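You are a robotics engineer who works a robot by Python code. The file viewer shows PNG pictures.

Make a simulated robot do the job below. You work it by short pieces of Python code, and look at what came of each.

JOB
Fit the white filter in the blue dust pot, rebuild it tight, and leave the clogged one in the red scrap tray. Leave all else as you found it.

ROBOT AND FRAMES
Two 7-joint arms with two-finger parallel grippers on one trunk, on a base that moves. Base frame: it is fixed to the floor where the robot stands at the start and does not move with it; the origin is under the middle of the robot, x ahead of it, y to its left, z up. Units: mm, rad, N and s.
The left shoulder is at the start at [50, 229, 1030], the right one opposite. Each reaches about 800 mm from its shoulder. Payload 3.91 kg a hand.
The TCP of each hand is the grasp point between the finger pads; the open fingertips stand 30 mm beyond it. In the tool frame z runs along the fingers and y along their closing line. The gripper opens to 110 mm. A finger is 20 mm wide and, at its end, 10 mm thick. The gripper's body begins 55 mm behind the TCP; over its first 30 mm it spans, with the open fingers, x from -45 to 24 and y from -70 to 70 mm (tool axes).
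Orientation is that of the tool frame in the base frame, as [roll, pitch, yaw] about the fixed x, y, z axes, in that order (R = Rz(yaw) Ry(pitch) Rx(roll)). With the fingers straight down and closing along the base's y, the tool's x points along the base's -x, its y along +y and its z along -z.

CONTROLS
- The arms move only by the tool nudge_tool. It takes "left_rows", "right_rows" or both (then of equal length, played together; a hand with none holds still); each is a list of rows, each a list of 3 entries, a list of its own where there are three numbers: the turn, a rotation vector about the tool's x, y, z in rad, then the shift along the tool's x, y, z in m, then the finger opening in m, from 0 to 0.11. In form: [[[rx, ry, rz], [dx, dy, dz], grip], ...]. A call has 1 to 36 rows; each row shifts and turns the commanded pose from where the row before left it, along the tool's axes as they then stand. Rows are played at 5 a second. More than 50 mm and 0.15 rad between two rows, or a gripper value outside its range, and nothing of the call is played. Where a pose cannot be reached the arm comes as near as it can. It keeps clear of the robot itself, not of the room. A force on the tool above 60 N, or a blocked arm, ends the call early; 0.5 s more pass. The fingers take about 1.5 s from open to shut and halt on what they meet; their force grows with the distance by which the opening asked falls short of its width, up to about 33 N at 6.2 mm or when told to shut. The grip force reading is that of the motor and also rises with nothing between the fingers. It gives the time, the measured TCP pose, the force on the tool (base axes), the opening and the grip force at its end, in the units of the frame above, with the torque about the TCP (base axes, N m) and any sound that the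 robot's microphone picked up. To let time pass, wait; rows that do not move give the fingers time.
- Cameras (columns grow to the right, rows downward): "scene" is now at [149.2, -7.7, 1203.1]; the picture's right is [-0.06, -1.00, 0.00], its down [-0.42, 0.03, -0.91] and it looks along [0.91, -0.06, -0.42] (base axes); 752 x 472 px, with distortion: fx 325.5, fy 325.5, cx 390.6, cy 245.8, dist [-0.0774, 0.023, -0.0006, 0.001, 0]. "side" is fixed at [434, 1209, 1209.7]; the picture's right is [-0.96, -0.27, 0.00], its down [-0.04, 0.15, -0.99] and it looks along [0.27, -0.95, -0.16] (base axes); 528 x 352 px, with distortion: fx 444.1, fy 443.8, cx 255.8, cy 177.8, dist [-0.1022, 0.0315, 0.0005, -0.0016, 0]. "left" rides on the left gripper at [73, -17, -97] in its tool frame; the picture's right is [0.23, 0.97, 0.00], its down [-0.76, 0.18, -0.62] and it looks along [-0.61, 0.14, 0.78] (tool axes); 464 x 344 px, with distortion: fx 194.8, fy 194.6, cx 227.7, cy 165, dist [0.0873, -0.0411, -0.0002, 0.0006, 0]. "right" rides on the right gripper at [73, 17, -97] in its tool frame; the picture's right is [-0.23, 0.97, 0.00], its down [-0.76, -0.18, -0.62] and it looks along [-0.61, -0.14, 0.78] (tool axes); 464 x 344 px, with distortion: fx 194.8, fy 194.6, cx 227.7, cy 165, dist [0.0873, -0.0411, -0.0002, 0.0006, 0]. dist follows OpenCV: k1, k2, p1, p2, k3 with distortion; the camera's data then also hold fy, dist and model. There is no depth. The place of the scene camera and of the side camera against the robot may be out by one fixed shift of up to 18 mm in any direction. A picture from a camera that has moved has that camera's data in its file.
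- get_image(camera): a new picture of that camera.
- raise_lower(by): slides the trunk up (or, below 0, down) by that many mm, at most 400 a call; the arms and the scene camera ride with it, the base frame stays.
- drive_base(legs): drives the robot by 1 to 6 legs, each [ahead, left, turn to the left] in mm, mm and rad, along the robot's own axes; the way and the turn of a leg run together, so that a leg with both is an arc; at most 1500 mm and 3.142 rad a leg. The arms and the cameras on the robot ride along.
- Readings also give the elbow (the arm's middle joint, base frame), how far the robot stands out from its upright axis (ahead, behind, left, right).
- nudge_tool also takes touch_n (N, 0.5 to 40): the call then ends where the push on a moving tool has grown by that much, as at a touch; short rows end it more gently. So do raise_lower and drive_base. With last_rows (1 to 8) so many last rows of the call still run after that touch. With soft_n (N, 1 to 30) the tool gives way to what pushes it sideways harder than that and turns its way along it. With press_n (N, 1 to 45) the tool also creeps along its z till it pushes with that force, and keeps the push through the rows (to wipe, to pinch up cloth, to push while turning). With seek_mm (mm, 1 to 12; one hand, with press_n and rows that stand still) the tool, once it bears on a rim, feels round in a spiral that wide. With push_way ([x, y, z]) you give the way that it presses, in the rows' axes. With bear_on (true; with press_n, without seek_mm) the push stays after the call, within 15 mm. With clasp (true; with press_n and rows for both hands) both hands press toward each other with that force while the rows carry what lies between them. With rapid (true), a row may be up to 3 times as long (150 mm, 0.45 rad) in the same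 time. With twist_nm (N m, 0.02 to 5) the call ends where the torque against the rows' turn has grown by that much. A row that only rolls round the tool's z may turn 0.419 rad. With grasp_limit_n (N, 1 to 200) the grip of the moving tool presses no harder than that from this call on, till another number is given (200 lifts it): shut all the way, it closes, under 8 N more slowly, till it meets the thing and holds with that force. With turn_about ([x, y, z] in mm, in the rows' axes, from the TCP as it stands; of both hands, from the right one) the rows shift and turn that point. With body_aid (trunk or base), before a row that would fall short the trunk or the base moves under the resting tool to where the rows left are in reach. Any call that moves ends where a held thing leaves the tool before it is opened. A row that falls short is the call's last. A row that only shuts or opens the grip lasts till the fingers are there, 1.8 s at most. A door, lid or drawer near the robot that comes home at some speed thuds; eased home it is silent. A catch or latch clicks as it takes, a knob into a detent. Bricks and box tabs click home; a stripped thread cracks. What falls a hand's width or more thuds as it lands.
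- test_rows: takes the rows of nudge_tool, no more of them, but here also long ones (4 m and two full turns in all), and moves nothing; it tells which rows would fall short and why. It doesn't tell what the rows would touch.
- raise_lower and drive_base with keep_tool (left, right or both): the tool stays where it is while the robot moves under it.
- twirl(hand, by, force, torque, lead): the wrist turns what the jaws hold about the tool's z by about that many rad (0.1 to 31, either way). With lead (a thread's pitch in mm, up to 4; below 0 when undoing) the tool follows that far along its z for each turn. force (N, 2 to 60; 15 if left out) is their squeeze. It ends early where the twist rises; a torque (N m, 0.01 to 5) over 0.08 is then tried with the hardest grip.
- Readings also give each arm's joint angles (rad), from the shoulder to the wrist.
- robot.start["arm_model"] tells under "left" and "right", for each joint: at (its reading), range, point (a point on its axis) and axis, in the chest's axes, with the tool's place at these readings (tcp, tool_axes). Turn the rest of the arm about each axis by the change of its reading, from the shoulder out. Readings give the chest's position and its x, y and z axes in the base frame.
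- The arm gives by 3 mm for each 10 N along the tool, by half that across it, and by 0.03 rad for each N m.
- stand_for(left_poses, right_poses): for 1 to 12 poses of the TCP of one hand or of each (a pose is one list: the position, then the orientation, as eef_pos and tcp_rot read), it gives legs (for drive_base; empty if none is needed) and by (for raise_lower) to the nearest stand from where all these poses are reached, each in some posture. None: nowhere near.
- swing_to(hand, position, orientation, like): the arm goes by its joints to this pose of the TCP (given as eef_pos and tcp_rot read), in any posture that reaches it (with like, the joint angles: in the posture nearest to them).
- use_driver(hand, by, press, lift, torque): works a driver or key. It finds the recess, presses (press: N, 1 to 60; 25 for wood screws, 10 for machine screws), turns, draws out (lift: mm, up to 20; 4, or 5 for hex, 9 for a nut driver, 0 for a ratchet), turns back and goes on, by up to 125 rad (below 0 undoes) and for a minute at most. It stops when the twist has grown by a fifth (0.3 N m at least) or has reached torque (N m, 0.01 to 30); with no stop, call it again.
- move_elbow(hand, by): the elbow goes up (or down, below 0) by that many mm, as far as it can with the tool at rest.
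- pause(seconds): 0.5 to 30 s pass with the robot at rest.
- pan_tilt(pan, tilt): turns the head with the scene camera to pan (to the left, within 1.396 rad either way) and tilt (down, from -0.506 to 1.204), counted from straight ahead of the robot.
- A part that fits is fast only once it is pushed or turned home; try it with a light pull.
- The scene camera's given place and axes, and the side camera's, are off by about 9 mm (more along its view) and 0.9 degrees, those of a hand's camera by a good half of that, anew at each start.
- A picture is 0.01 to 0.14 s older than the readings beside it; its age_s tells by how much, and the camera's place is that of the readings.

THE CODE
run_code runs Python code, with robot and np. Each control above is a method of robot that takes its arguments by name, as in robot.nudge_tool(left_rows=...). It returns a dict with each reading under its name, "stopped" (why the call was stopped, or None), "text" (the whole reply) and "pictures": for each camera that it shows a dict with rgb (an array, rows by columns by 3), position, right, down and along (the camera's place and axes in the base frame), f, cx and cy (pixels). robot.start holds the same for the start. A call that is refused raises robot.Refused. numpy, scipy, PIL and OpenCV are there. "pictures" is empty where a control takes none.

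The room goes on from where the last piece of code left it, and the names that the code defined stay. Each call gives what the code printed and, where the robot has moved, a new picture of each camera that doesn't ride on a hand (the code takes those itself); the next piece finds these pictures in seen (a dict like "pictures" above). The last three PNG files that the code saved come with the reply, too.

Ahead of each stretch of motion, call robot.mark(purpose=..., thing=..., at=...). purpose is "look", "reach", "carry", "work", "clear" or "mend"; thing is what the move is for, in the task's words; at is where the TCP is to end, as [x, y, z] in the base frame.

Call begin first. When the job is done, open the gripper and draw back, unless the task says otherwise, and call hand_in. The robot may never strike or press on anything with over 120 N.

Request:
begin()

```text
The code runs in /workdir/runs/start0.
time: 0.0
left_eef_pos: [385.2, 158.5, 1194.9]
left_tcp_rot: [3.141, 0.001, -3.139]
left_contact_force: [0.2, 0.1, -0.1]
left_moment: [0.02, -0.02, 0.0]
left_finger_gap: 110.0
left_grip_force: 0.1
left_joint angles: [2.475, 0.534, -1.71, 1.391, -0.831, 2.011, -2.168]
left_elbow: [222.6, 371.1, 1245.2]
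right_eef_pos: [304.5, -176.4, 1209.2]
right_tcp_rot: [3.141, -0.001, 3.14]
right_contact_force: [-0.9, 0.3, 0.1]
right_moment: [0.04, -0.01, 0.01]
right_finger_gap: 110.2
right_grip_force: 0.0
right_joint angles: [2.672, 0.667, -1.759, 1.614, -0.649, 2.011, -2.061]
right_elbow: [170.8, -404.4, 1257.9]
trunk travel left (down, up): [-250.0, 253.0]
robot x, y, heading: [-1.3, 3.3, -0.002]
stands out: [433.0, 295.0, 436.0, 472.0]
chest position: [0.2, 0.4, 1029.1]
chest axes: [[1.0, 0.0, 0.0], [0.0, 1.0, 0.0], [0.0, 0.0, 1.0]]
head pan, tilt: [-0.065, 0.435]
at 0 s; pictures: scene, side
```

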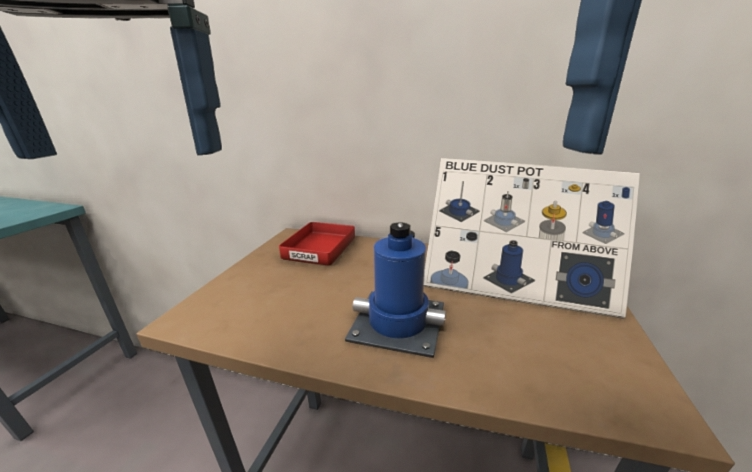

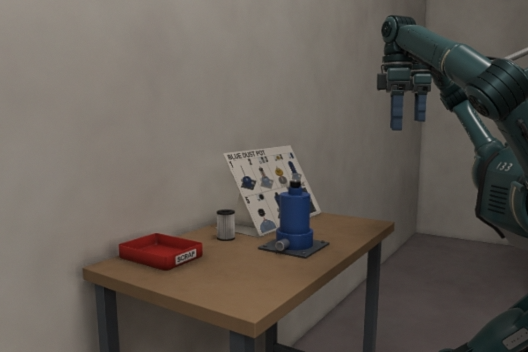

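```python
import cv2, json
from PIL import Image
print(robot.start.keys())
for k,v in robot.start['pictures'].items():
    print(k,{a:b for a,b in v.items() if a!='rgb'})
print(robot.start['arm_model'])
def save(name,im,box=None,s=1):
    a=im['rgb'] if isinstance(im,dict) else im
    if box: a=a[box[1]:box[3],box[0]:box[2]]
    a=cv2.resize(np.ascontiguousarray(a),None,fx=s,fy=s,interpolation=cv2.INTER_CUBIC)
    Image.fromarray(a).save(name)
S0=robot.start['pictures']
save('a.png',S0['scene'],(410,145,660,330),5)
save('b.png',S0['side'],(100,130,360,290),5)
L=robot.get_image(camera='left'); R=robot.get_image(camera='right')
print(L.keys())
save('c.png',np.hstack([L['pictures']['left']['rgb'],R['pictures']['right']['rgb']]),None,2)
```

```text
dict_keys(['stopped', 'text', 'time', 'left_eef_pos', 'left_tcp_rot', 'left_contact_force', 'left_moment', 'left_finger_gap', 'left_grip_force', 'left_joint angles', 'left_elbow', 'right_eef_pos', 'right_tcp_rot', 'right_contact_force', 'right_moment', 'right_finger_gap', 'right_grip_force', 'right_joint angles', 'right_elbow', 'trunk travel left (down, up)', 'robot x, y, heading', 'stands out', 'chest position', 'chest axes', 'head pan, tilt', 'pictures', 'arm_model'])
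scene {'position': array([ 149.2,   -7.7, 1203.1]), 'right': array([-0.0643, -0.9979,  0.    ]), 'down': array([-0.4201,  0.027 , -0.9071]), 'along': array([ 0.9052, -0.0583, -0.4209]), 'f': 325.5, 'cx': 390.6, 'cy': 245.8, 'fy': 325.5, 'dist': array([-0.0774,  0.023 , -0.0006,  0.001 ,  0.    ]), 'model': 'radial', 'age_s': 0.116}
right {'position': array([ 233. , -160.6, 1306.3]), 'right': array([ 2.250e-01,  9.744e-01, -3.000e-04]), 'down': array([ 0.7628, -0.1759,  0.6223]), 'along': array([ 0.6063, -0.1402, -0.7828]), 'f': 194.8, 'cx': 227.7, 'cy': 165.0, 'fy': 194.6, 'dist': array([ 0.0873, -0.0411, -0.0002,  0.0006,  0.    ]), 'model': 'radial', 'age_s': 0.086}
left {'position': array([ 313.6,  143.6, 1293.9]), 'right': array([-0.2291,  0.9734, -0.0019]), 'down': array([0.7614, 0.1804, 0.6226]), 'along': array([ 0.6064,  0.1412, -0.7825]), 'f': 194.8, 'cx': 227.7, 'cy': 165.0, 'fy': 194.6, 'dist': array([ 0.0873, -0.0411, -0.0002,  0.0006,  0.    ]), 'model': 'radial', 'age_s': 0.103}
side {'position': array([ 434. , 1209. , 1209.7]), 'right': array([-0.962 , -0.2731,  0.    ]), 'down': array([-0.0433,  0.1524, -0.9874]), 'along': array([ 0.2697, -0.9498, -0.1584]), 'f': 444.1, 'cx': 255.8, 'cy': 177.8, 'fy': 443.8, 'dist': array([-0.1022,  0.0315,  0.0005, -0.0016,  0.    ]), 'model': 'radial', 'age_s': 0.092}
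{'left': {'at': [2.4747, 0.53337, -1.71095, 1.39033, -0.83043, 2.00992, -2.16822], 'range': [[-1.15192, 2.96706], [-0.40143, 2.56563], [-2.56563, 2.56563], [0.03491, 2.51327], [-2.86234, 2.86234], [-2.00713, 2.00713], [-3.00197, 3.00197]], 'point': [[50.0, 164.6, 0.0], [50.0, 229.0, 0.0], [99.5, 276.3, 62.9], [223.5, 369.6, 215.9], [281.5, 310.9, 269.0], [385.5, 158.4, 355.8], [385.5, 158.3, 300.8]], 'axis': [[0.0, -1.0, 0.0], [-0.7858, 0.0, 0.6185], [-0.5326, -0.5085, -0.6766], [0.7341, 0.1202, -0.6683], [-0.5099, 0.7475, -0.4257], [0.8262, 0.5634, -0.0005], [0.0001, 0.0007, 1.0]], 'slides': [False, False, False, False, False, False, False], 'tcp': [385.5, 158.2, 165.8], 'tool_axes': [[-1.0, -0.0011, 0.0001], [-0.0011, 1.0, -0.0007], [-0.0001, -0.0007, -1.0]]}, 'right': {'at': [2.67245, 0.66602, -1.75964, 1.61391, -0.64996, 2.00992, -2.06176], 'range': [[-1.15192, 2.96706], [-0.40143, 2.56563], [-2.56563, 2.56563], [0.03491, 2.51327], [-2.86234, 2.86234], [-2.00713, 2.00713], [-3.00197, 3.00197]], 'point': [[50.0, -164.6, 0.0], [50.0, -229.0, 0.0], [83.1, -286.5, 65.2], [169.0, -405.1, 226.6], [217.4, -340.1, 281.8], [304.3, -177.3, 368.7], [304.3, -177.2, 313.7]], 'axis': [[0.0, -1.0, 0.0], [0.892, 0.0, -0.4521], [0.3555, -0.6178, 0.7014], [-0.8237, 0.1476, 0.5475], [0.426, 0.7983, 0.4258], [-0.8822, 0.4709, -0.0001], [0.0004, 0.0005, -1.0]], 'slides': [False, False, False, False, False, False, False], 'tcp': [304.4, -177.2, 178.7], 'tool_axes': [[-1.0, -0.0006, -0.0004], [-0.0006, 1.0, 0.0005], [0.0004, 0.0005, -1.0]]}}
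dict_keys(['stopped', 'text', 'taken', 'pictures'])
at 0 s; pictures: a.png, b.png, c.png
```

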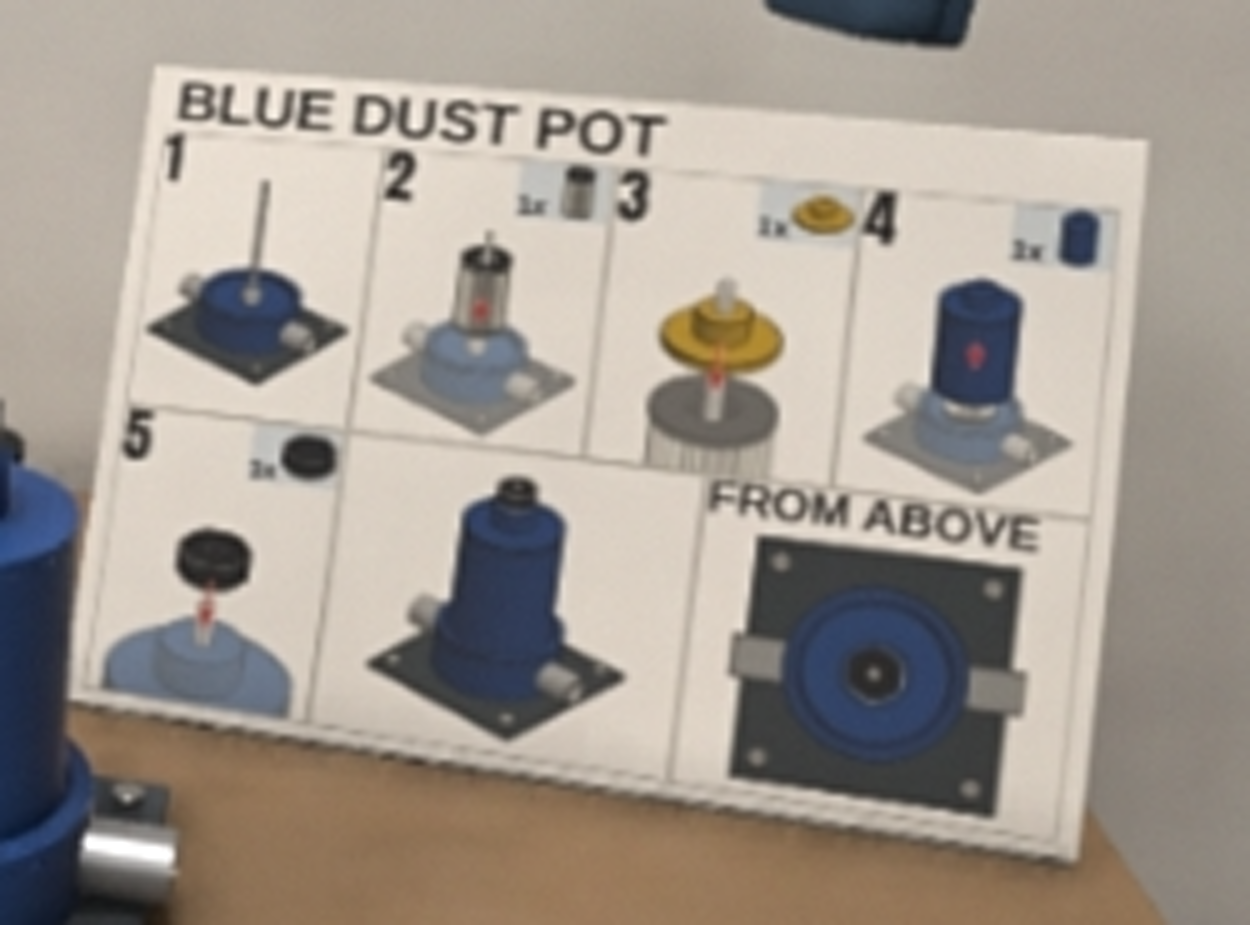

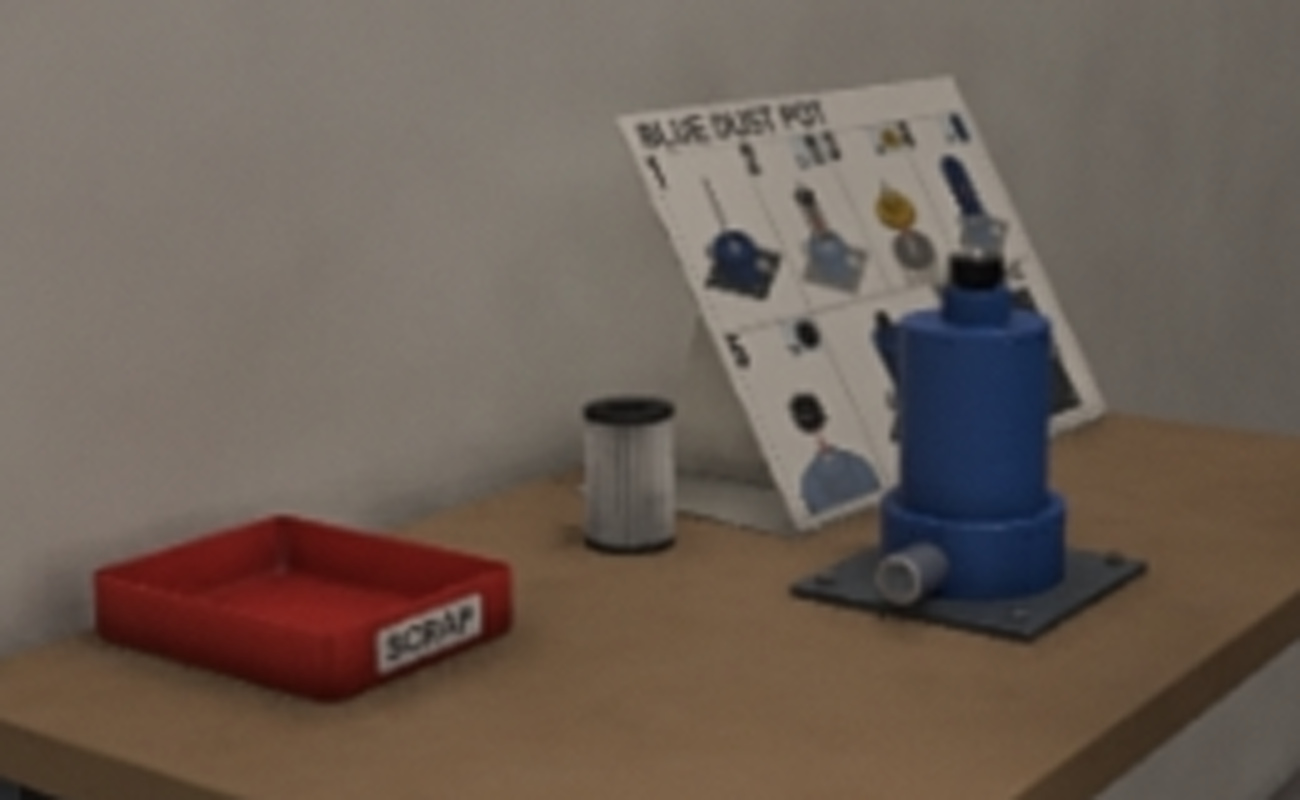

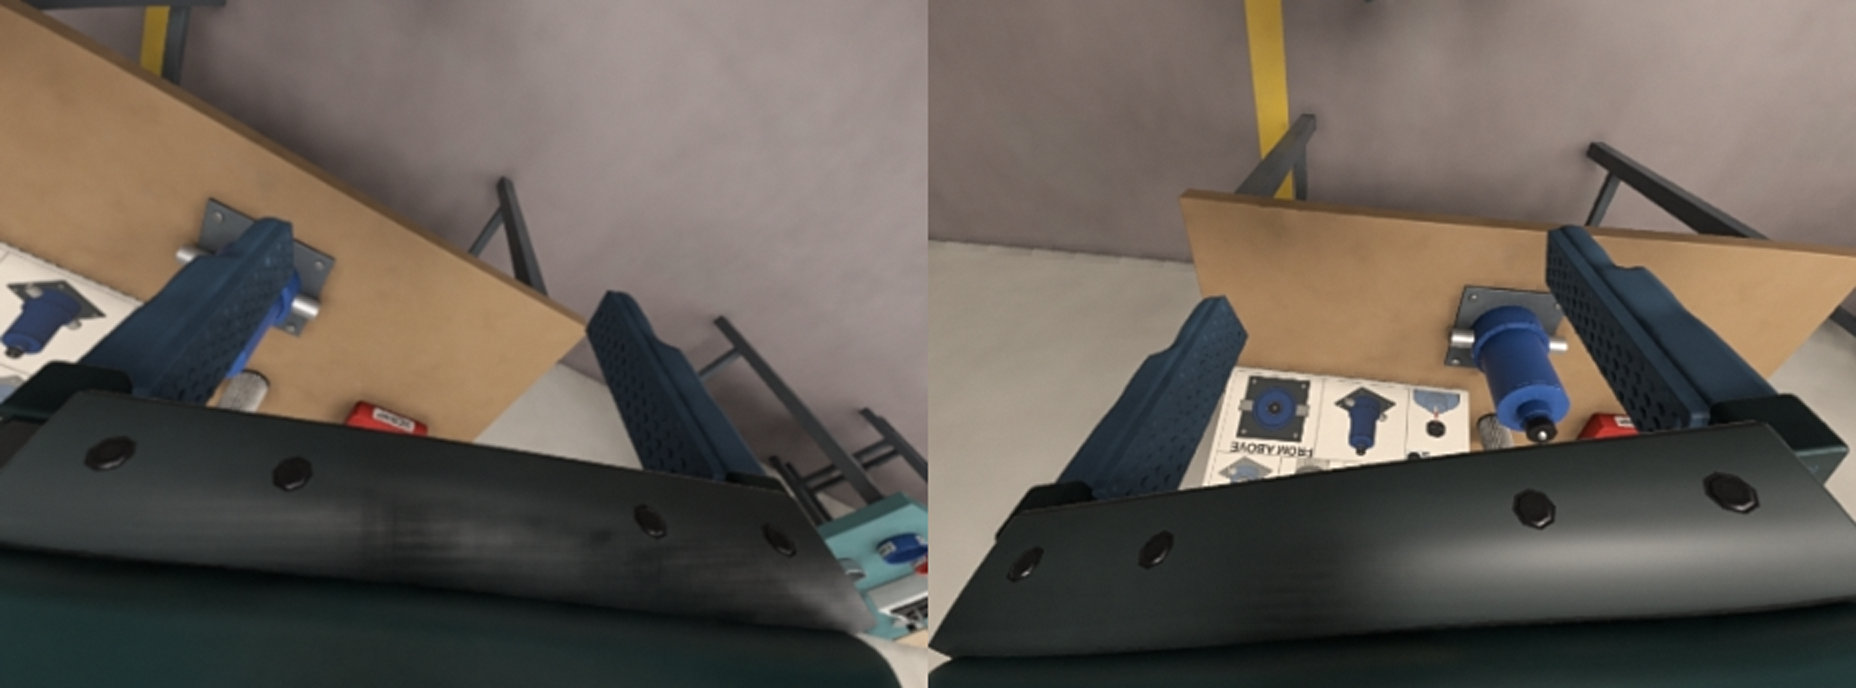

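```python
L0=L['pictures']['left']; R0=R['pictures']['right']
def grid(name,im,box,s,step=10):
    a=im['rgb'][box[1]:box[3],box[0]:box[2]]
    a=cv2.resize(np.ascontiguousarray(a),None,fx=s,fy=s,interpolation=cv2.INTER_CUBIC)
    for x in range((box[0]//step+1)*step,box[2],step):
        X=int((x-box[0]+0.5)*s); cv2.line(a,(X,0),(X,8),(255,255,0),1); cv2.putText(a,str(x),(X-12,20),0,0.4,(255,255,0),1)
    for y in range((box[1]//step+1)*step,box[3],step):
        Y=int((y-box[1]+0.5)*s); cv2.line(a,(0,Y),(8,Y),(255,255,0),1); cv2.putText(a,str(y),(10,Y+4),0,0.4,(255,255,0),1)
    if name: Image.fromarray(a).save(name)
    return a
grid('a.png',S0['scene'],(330,210,470,370),7)
grid('b.png',S0['side'],(200,160,340,270),9)
grid('c.png',R0,(240,130,360,235),10)
```

```text
at 0 s; pictures: a.png, b.png, c.png
```

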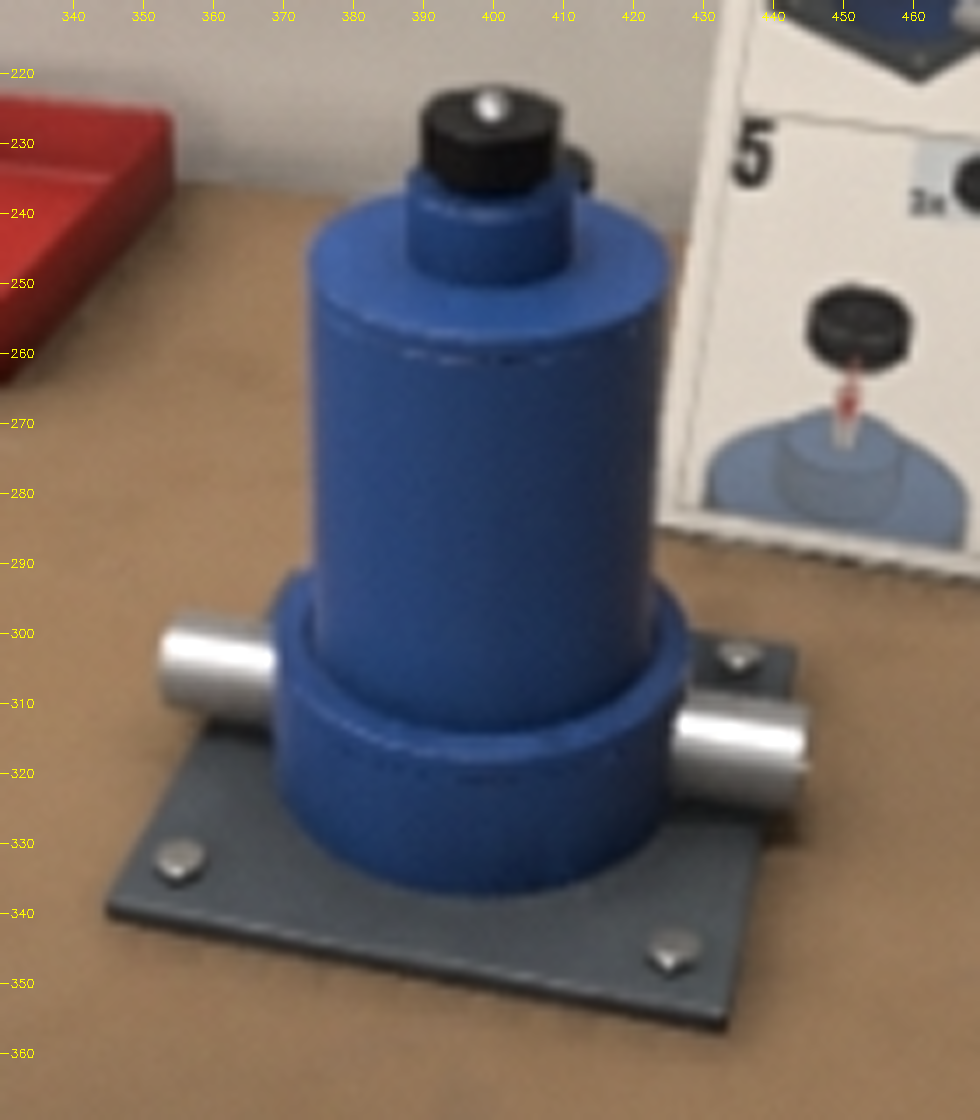

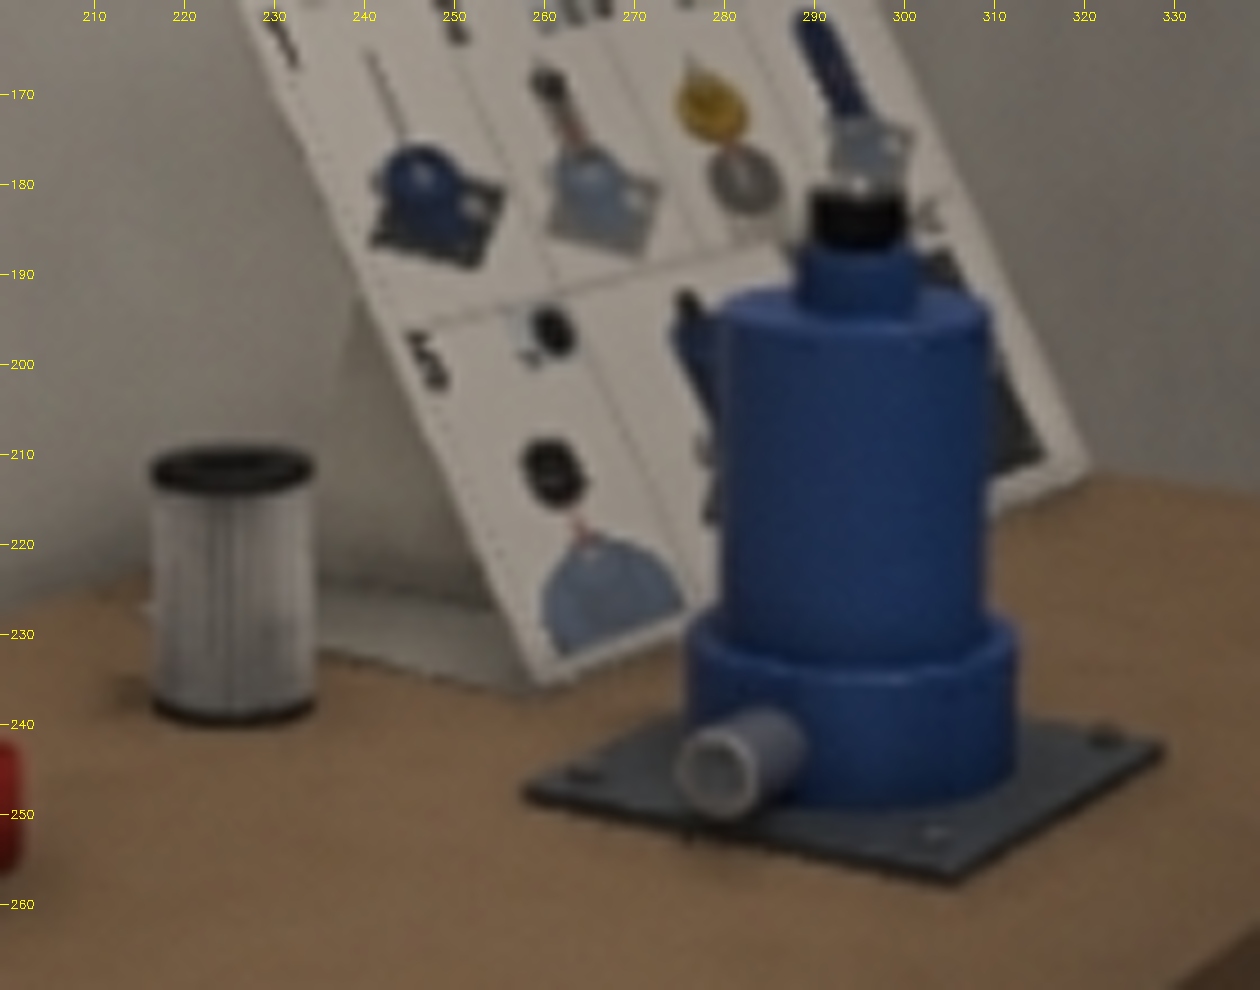

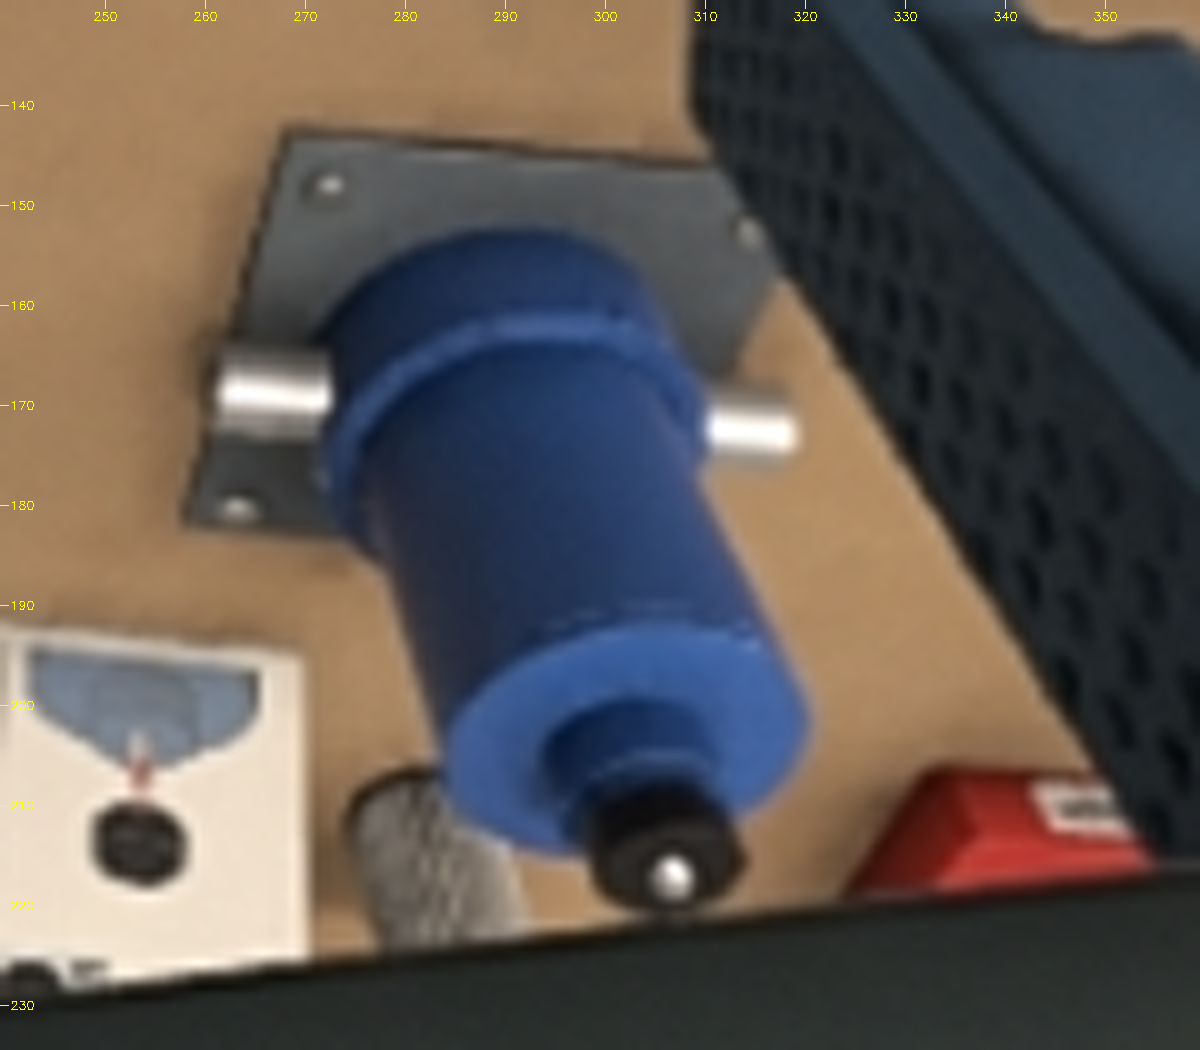

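```python
from scipy.spatial.transform import Rotation as Rot
from scipy.optimize import least_squares
np.set_printoptions(precision=2,suppress=True,linewidth=160)
def Kof(c): return np.array([[c['f'],0,c['cx']],[0,c['fy'],c['cy']],[0,0,1.]])
def Rof(c): return np.array([c['right'],c['down'],c['along']],float)
def ray(c,uv):
    p=cv2.undistortPointsIter(np.array([[uv]],float),Kof(c),np.array(c['dist'],float),None,None,(3,50,1e-9))[0,0]
    d=Rof(c).T@np.array([p[0],p[1],1]); return np.array(c['position'],float),d/np.linalg.norm(d)
def proj(c,P):
    P=np.atleast_2d(np.array(P,float)); q=(P-c['position'])@Rof(c).T
    return cv2.projectPoints(q,np.zeros(3),np.zeros(3),Kof(c),np.array(c['dist'],float))[0][:,0,:]
def onz(c,uv,z):
    o,d=ray(c,uv); return o+d*(z-o[2])/d[2]
def tri(obs):
    A=np.zeros((3,3));b=np.zeros(3)
    for c,uv in obs:
        o,d=ray(c,uv);M=np.eye(3)-np.outer(d,d);A+=M;b+=M@o
    P=np.linalg.solve(A,b)
    return P,[ (proj(c,P)[0]-uv).round(1).tolist() for c,uv in obs]
sc,sd=S0['scene'],S0['side']
print('tip',tri([(sc,(399.7,223.5)),(sd,(295,179.5)),(R0,(306.8,217.5))]))
print('tip',tri([(sc,(399.7,223.5)),(sd,(295,179.5))]))
print('FL',tri([(sc,(344.8,339)),(sd,(305.7,256.5))]))
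print('FR',tri([(sc,(433.3,355)),(sd,(329,242.3)),(R0,(268,142.5))]))
print('boltFR',tri([(sc,(425.7,345)),(sd,(322.3,241.3)),(R0,(272.3,148.3))]))
print('boltFL',tri([(sc,(355.3,332.3)),(sd,(303.5,252.2)),(R0,(314.5,152.7))]))
print('boltBR',tri([(sc,(435,303)),(R0,(263.2,180.3))]))
print('BR',tri([(sc,(443.3,301.8)),(R0,(257.7,182))]))
grid('a.png',L0,(80,90,230,225),7)
grid('b.png',sc,(120,190,400,380),4,20)
grid('c.png',sd,(70,200,410,352),4,20)
```

```text
tip (array([675.84, -59.22, 999.84]), [[1.0, 0.3], [-0.5, -0.5], [0.6, -0.7]])
tip (array([674.41, -57.25, 999.78]), [[-0.1, 0.6], [-0.1, -0.4]])
FL (array([619.78,  45.98, 800.4 ]), [[0.2, -1.1], [0.4, 0.6]])
FR (array([ 572.57, -111.07,  796.35]), [[1.0, -0.9], [0.7, 0.9], [0.6, 0.6]])
boltFR (array([ 592.61, -100.71,  801.49]), [[1.0, -0.8], [0.5, 0.8], [0.6, 0.4]])
boltFL (array([631.69,  23.85, 805.24]), [[1.8, -1.1], [-0.2, 0.3], [1.0, -0.8]])
boltBR (array([ 731.22, -143.45,  790.56]), [[0.5, 0.5], [0.3, 0.3]])
BR (array([ 738.08, -163.67,  787.82]), [[0.6, 0.5], [0.4, 0.3]])
at 0 s; pictures: a.png, b.png, c.png
```

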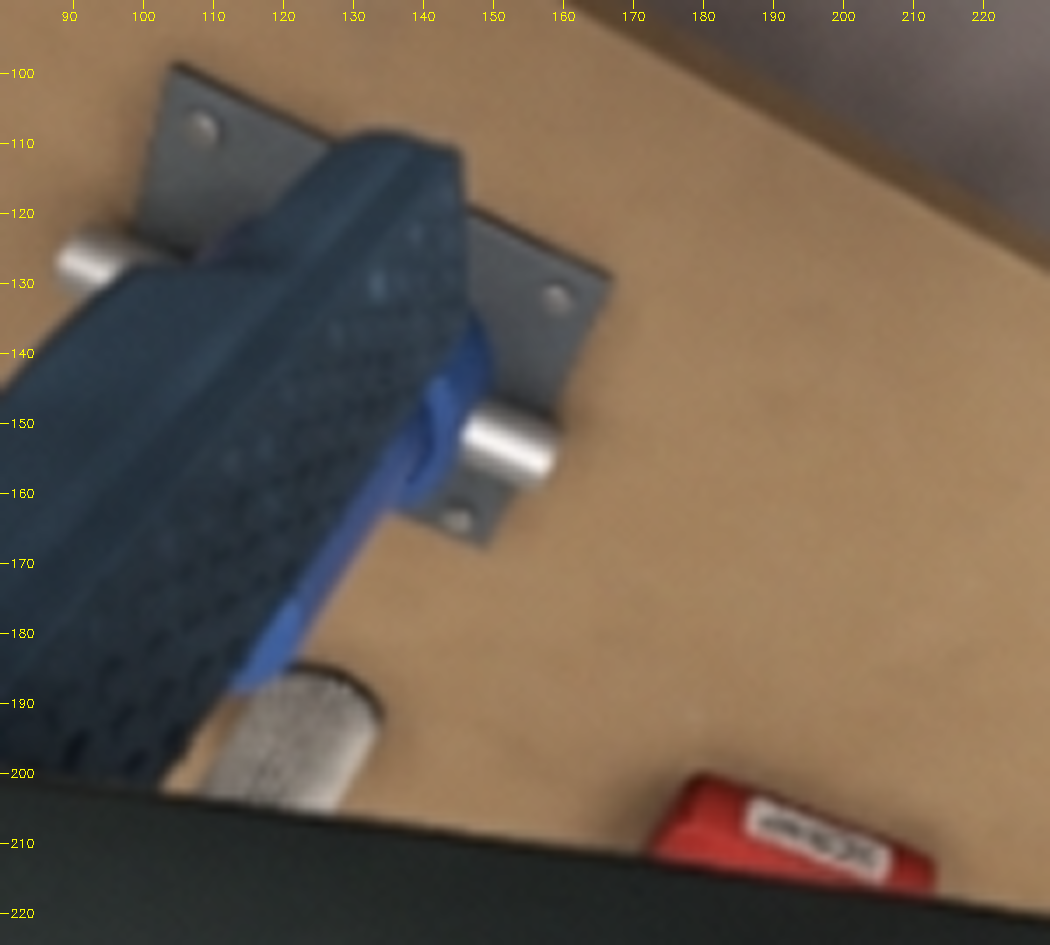

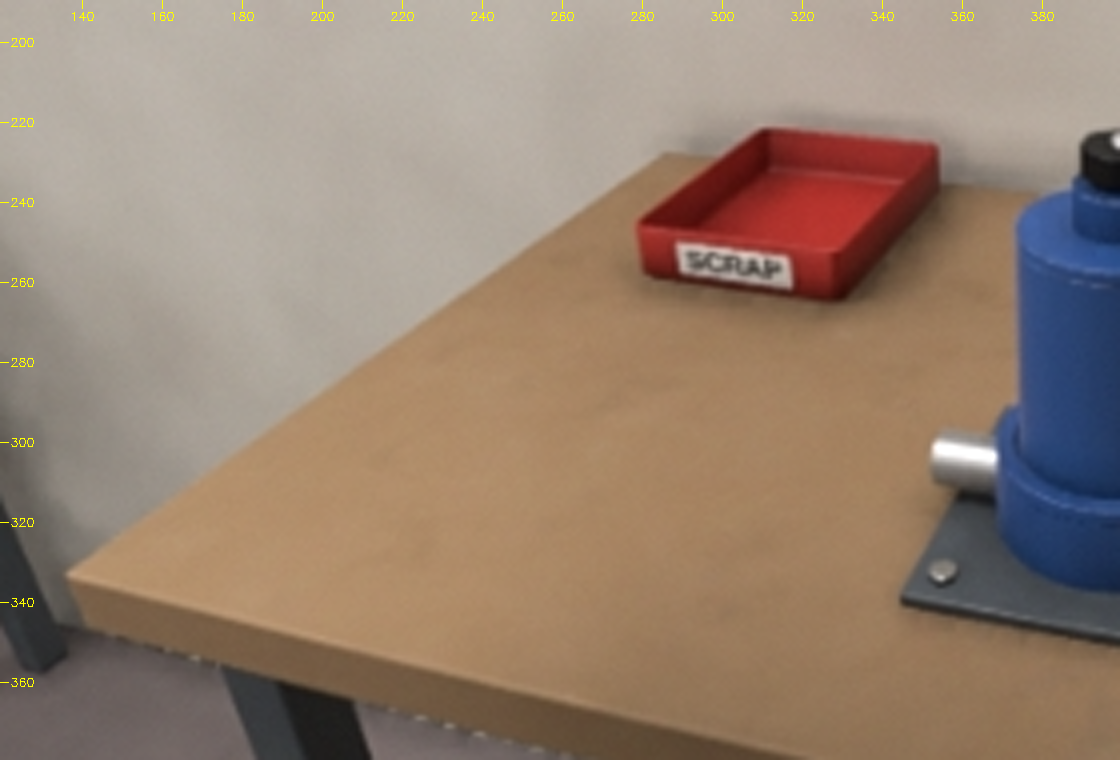

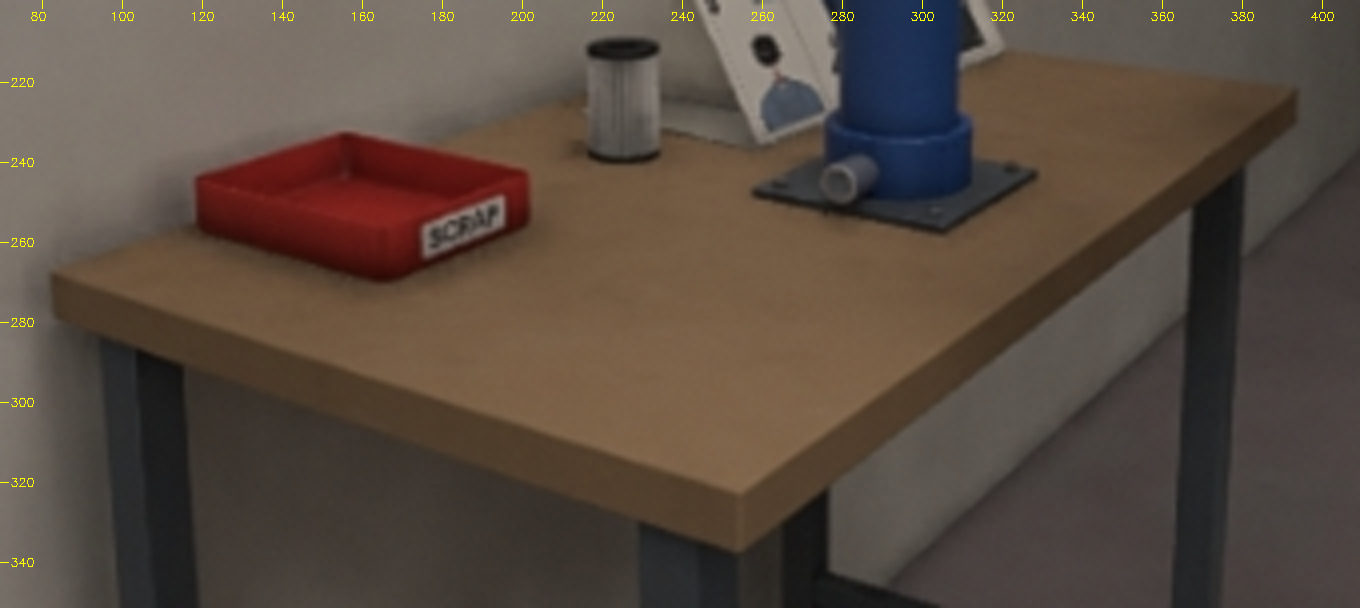

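```python
a=np.hstack([grid(None,L0,(270,140,320,190),8),grid(None,R0,(105,75,155,125),8),grid(None,sc,(700,422,750,472),8)])
b=np.hstack([grid(None,sc,(115,310,165,360),8),grid(None,sd,(230,300,280,350),8),grid(None,sd,(370,200,420,250),8)])
Image.fromarray(np.vstack([a,b])).save('a.png')
a=np.hstack([grid(None,sc,(270,210,370,280),7),grid(None,sd,(110,215,210,285),7)])
Image.fromarray(a).save('b.png')
```

```text
at 0 s; pictures: a.png, b.png
```

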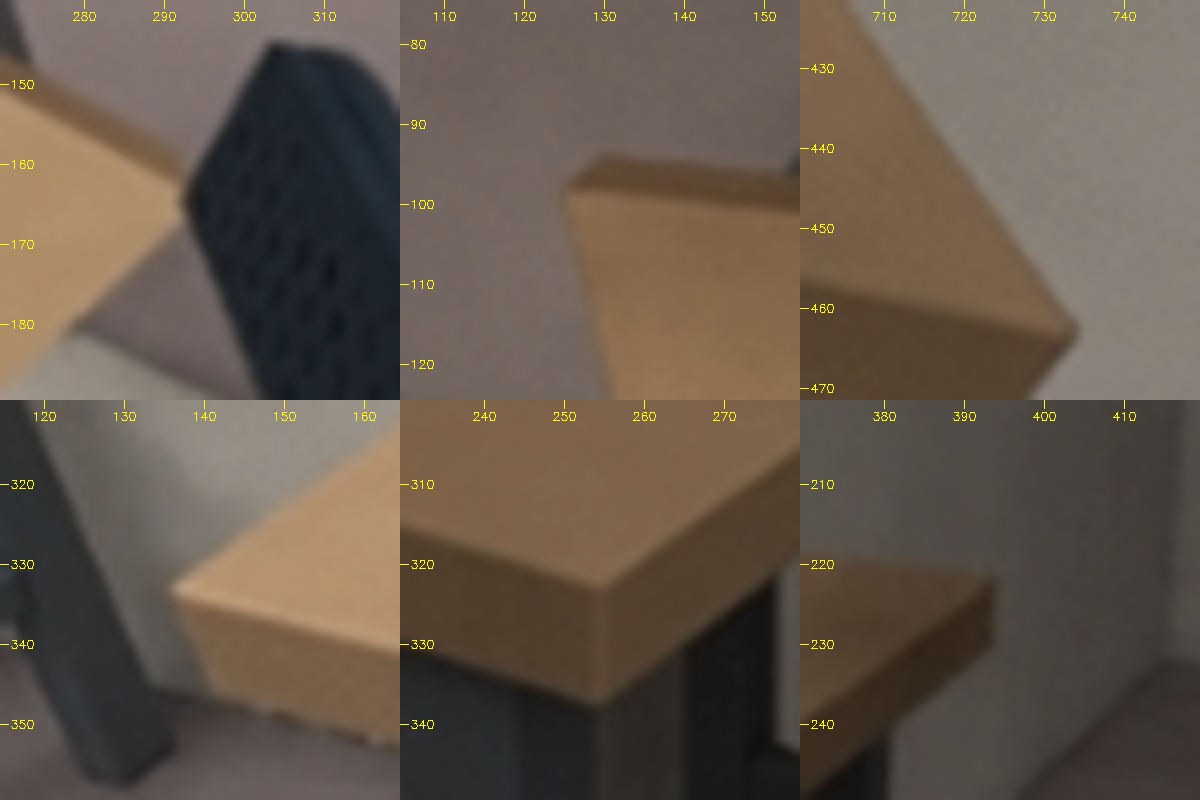

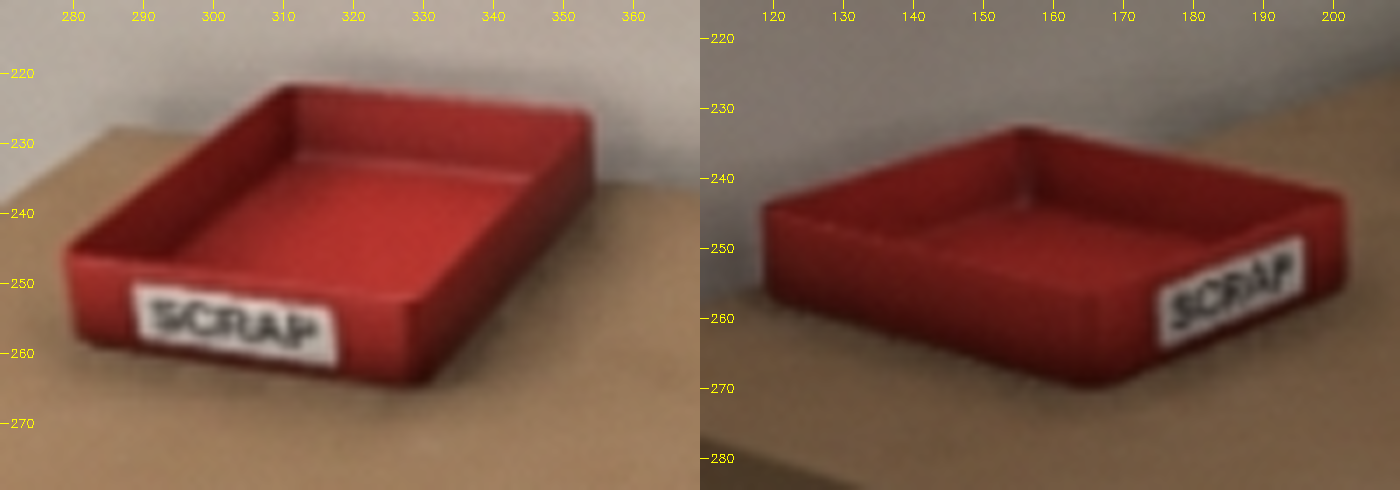

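```python
def corr(c,e):
    # e: shift (3, camera axes), rotvec (3, camera axes)
    Rm=Rof(c); c2=dict(c)
    c2['position']=np.array(c['position'],float)+Rm.T@e[:3]
    R2=Rot.from_rotvec(e[3:]).as_matrix().T@Rm
    c2['right'],c2['down'],c2['along']=R2
    return c2
CAM={'sc':('scene',sc),'sd':('side',sd),'R0':('right',R0),'L0':('left',L0)}
OBS=[('tip','sc',(399.7,223.8)),('tip','sd',(295,179.5)),('tip','R0',(306.8,217.5)),
('FL','sc',(344.8,339)),('FL','sd',(305.7,256.5)),('FL','L0',(167,129.5)),
('FR','sc',(433.3,355)),('FR','sd',(329,242.3)),('FR','R0',(268,142.8)),('FR','L0',(104.0,99.3)),
('BL','sd',(257.7,247.3)),('BL','L0',(149,167.7)),
('BR','sc',(443.3,301.8)),('BR','R0',(257.9,182)),
('bFR','sc',(425.7,345)),('bFR','sd',(322.3,241.3)),('bFR','R0',(272.3,148.3)),('bFR','L0',(108.7,108)),
('bFL','sc',(355.3,332.3)),('bFL','sd',(303.5,252.2)),('bFL','R0',(314.7,152.7)),('bFL','L0',(159.3,132)),
('bBR','sc',(435,303)),('bBR','R0',(263.2,180.3)),
('bBL','sd',(264.3,245.5)),('bBL','L0',(145,163.7)),
('TFL','sc',(135.7,333)),('TFL','sd',(254.5,322.7)),('TFL','L0',(294,164.5)),
('TFR','sc',(734.7,463.5)),('TFR','sd',(394.3,221.7)),('TFR','R0',(125,98.2)),
('TBL','sc',(286,227.5)),('TBL','sd',(82,267.3)),
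('lTL','sc',(288.4,249.8)),('lTL','sd',(175,255.3)),('lTR','sc',(317.3,253.5)),('lTR','sd',(195.7,248.2)),
('lBL','sc',(289.5,258.3)),('lBL','sd',(175.2,264.3)),('lBR','sc',(318,262)),('lBR','sd',(196,256.7)),
('yFL','sc',(278.3,245.5)),('yFL','sd',(165,256.5)),('yFR','sc',(329,252.7)),('yFR','sd',(203,242.3)),
('yBL','sc',(310.5,221.3)),('yBL','sd',(117,243.7)),('yBR','sc',(354.7,225.5)),('yBR','sd',(156,232.3)),
]
def model(p):
    cx,cy,zt,th,hw,hb,zp,zb,ztip=p[:9]
    Rz=Rot.from_euler('z',th).as_matrix();P={}
    for n,(a,b) in dict(FL=(-1,1),FR=(-1,-1),BL=(1,1),BR=(1,-1)).items():
        P[n]=np.array([cx,cy,0])+Rz@np.array([a*hw,b*hw,zp]);P['b'+n]=np.array([cx,cy,0])+Rz@np.array([a*hb,b*hb,zb])
    P['tip']=np.array([cx,cy,ztip])
    tx,ty,tth,tw,td=p[9:14];Rz=Rot.from_euler('z',tth).as_matrix()
    P['TFL']=np.array([tx,ty,zt]);P['TFR']=P['TFL']+Rz@[0,-tw,0];P['TBL']=P['TFL']+Rz@[td,0,0]
    for i,n in enumerate(FREE): P[n]=p[14+3*i:17+3*i]
    return P
FREE=['lTL','lTR','lBL','lBR','yFL','yFR','yBL','yBR']
names=['scene','side','right','left']
sig={'scene':[7,7,10,.009,.009,.009],'side':[7,7,10,.009,.009,.009],'right':[2.5,2.5,3.5,.005,.005,.005],'left':[2.5,2.5,3.5,.005,.005,.005]}
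p0=[675,-59,790,-.3,80,65,797,802,1000,700,400,-.3,1000,550]
for n in FREE: p0+=list(tri([(CAM[c][1],uv) for m,c,uv in OBS if m==n])[0])
n0=len(p0);p0=np.array(p0+[0]*24,float)
def res(p):
    P=model(p);E={n:p[n0+6*i:n0+6*i+6] for i,n in enumerate(names)};r=[]
    C={k:corr(c,E[n]) for k,(n,c) in CAM.items()}
    for n,c,uv in OBS: r+=list((proj(C[c],P[n])[0]-uv)/0.4)
    for n in names: r+=list(E[n]/sig[n])
    r.append((p[6]-p[2]-5)/1.5)
    return np.array(r)
s=least_squares(res,p0,x_scale='jac');p=s.x
cov=np.linalg.inv(s.jac.T@s.jac)
print(p[:14],np.sqrt(np.diag(cov))[:14],s.cost)
E={n:p[n0+6*i:n0+6*i+6] for i,n in enumerate(names)}
for n in names: print(n,E[n][:3],E[n][3:]*57.3)
PT=model(p)
for k,v in PT.items(): print(k,v)
print((res(p)[:2*len(OBS)]*.4).round(1))
```

```text
[ 659.92  -61.84  802.1    -0.31   79.41   64.22  808.24  813.59 1006.94  645.72  438.35   -0.32  940.04  548.12] [3.58 2.6  4.08 0.   0.61 0.5  4.08 4.05 3.04 3.49 3.84 0.   6.67 4.32] 14.391332290432121
scene [ 4.09 -4.08  2.87] [-0.34  0.21 -0.24]
side [-0.11 -0.11 -3.32] [0.4  0.65 0.12]
right [ 0.68 -1.89  1.51] [ 0.18  0.07 -0.26]
left [-0.65  1.13 -1.59] [-0.02  0.01 -0.01]
FL [608.97  38.23 808.24]
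bFL [618.71  19.09 813.59]
FR [ 559.85 -112.8   808.24]
bFR [ 579.   -103.05  813.59]
BL [760.   -10.88 808.24]
bBL [740.85 -20.63 813.59]
BR [ 710.88 -161.91  808.24]
bBR [ 701.13 -142.76  813.59]
tip [ 659.92  -61.84 1006.94]
TFL [645.72 438.35 802.1 ]
TFR [ 351.31 -454.39  802.1 ]
TBL [1166.27  266.68  802.1 ]
lTL [924.96 201.65 836.8 ]
lTR [900.28 123.4  835.2 ]
lBL [925.05 201.94 812.11]
lBR [899.9  123.78 810.92]
yFL [939.23 230.68 842.37]
yFR [890.62  92.1  842.54]
yBL [1115.42  173.25  842.99]
yBR [1068.04   33.76  843.13]
[-0.  -0.2 -0.1  0.3  0.1 -0.1 -0.2 -0.1 -0.2  0.1 -0.1  0.3 -0.1  0.  -0.   0.1 -0.1  0.4  0.  -0.3 -0.2 -0.1  0.2 -0.1 -0.1  0.3 -0.   0.1  0.1  0.   0.1
 -0.1 -0.2  0.5 -0.2  0.1  0.1  0.3 -0.3  0.2  0.1 -0.7 -0.2  0.3  0.3  0.1  0.1 -0.1  0.3 -0.5  0.2 -0.2  0.1 -0.   0.1 -0.1  0.1  0.1  0.  -0.1  0.3 -0.
  0.1 -0.1 -0.1  0.2 -0.1 -0.2  0.  -0.2  0.1  0.2 -0.   0.2 -0.1 -0.2  0.  -0.3  0.1  0.3 -0.   0.2 -0.1 -0.2 -0.   0.1 -0.  -0.1  0.  -0.2  0.1  0.2  0.
 -0.3  0.1  0.2 -0.   0.1 -0.  -0.1]
at 0 s; pictures: none, as the robot has not moved
```

```python
def cc(n,c): return corr(c,E[n])
scC,sdC,R0C,L0C=cc('scene',sc),cc('side',sd),cc('right',R0),cc('left',L0)
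def circ(c,r,z,n=72):
    t=np.linspace(0,2*np.pi,n+1);return np.c_[c[0]+r*np.cos(t),c[1]+r*np.sin(t),np.full(n+1,z)]
def over(name,im,box,s,curves,step=10,col=(0,255,0)):
    a=grid(None,im,box,s,step)
    for C in curves:
        uv=(proj(im,C)-box[:2]+0.5)*s
        for q in uv: cv2.circle(a,(int(q[0]),int(q[1])),1,col,-1)
    if name: Image.fromarray(a).save(name)
    return a
pot=PT['tip'][:2]
print(tri([(sdC,(225.3,210.7)),(scC,(406,233.8))]))
print(onz(sdC,(225.3,238.2),802), onz(L0C,(122.5,193),802), onz(R0C,(282,213),802))
for uv in [(258.5,235.5),(320.5,211.5)]: print('card',onz(sdC,uv,802))
for uv in [(423.5,284.5),(625.5,316.5)]: print('card',onz(scC,uv,802))
print('cardtop',tri([(sdC,(223,153)),(scC,(441,158))]),tri([(sdC,(290.3,145)),(scC,(639.5,173))]))
cur=[circ(pot,17,1001),circ(pot,17,987),circ(pot,21,987),circ(pot,21,967),circ(pot,45,967),circ(pot,55,855),circ(pot,55,808)]
over('a.png',scC,(330,210,470,370),7,cur)
over('b.png',sdC,(200,160,340,270),9,cur)
over('c.png',R0C,(240,130,360,235),10,cur)
```

```text
(array([ 890.48, -100.7 ,  890.31]), [[0.1, 0.3], [0.0, -0.4]])
[889.79 -94.41 802.  ] [ 908.32 -104.74  802.  ] [906.81 -89.94 802.  ]
card [ 794.66 -152.52  802.  ]
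card [ 640.19 -554.    802.  ]
card [ 792.43 -133.18  802.  ]
card [ 640.48 -529.8   802.  ]
cardtop (array([ 925.55, -183.45, 1067.83]), [[-0.0, 0.0], [-0.0, -0.1]]) (array([ 771.95, -573.85, 1067.96]), [[-0.0, 0.1], [0.0, -0.2]])
at 0 s; pictures: a.png, b.png, c.png
```

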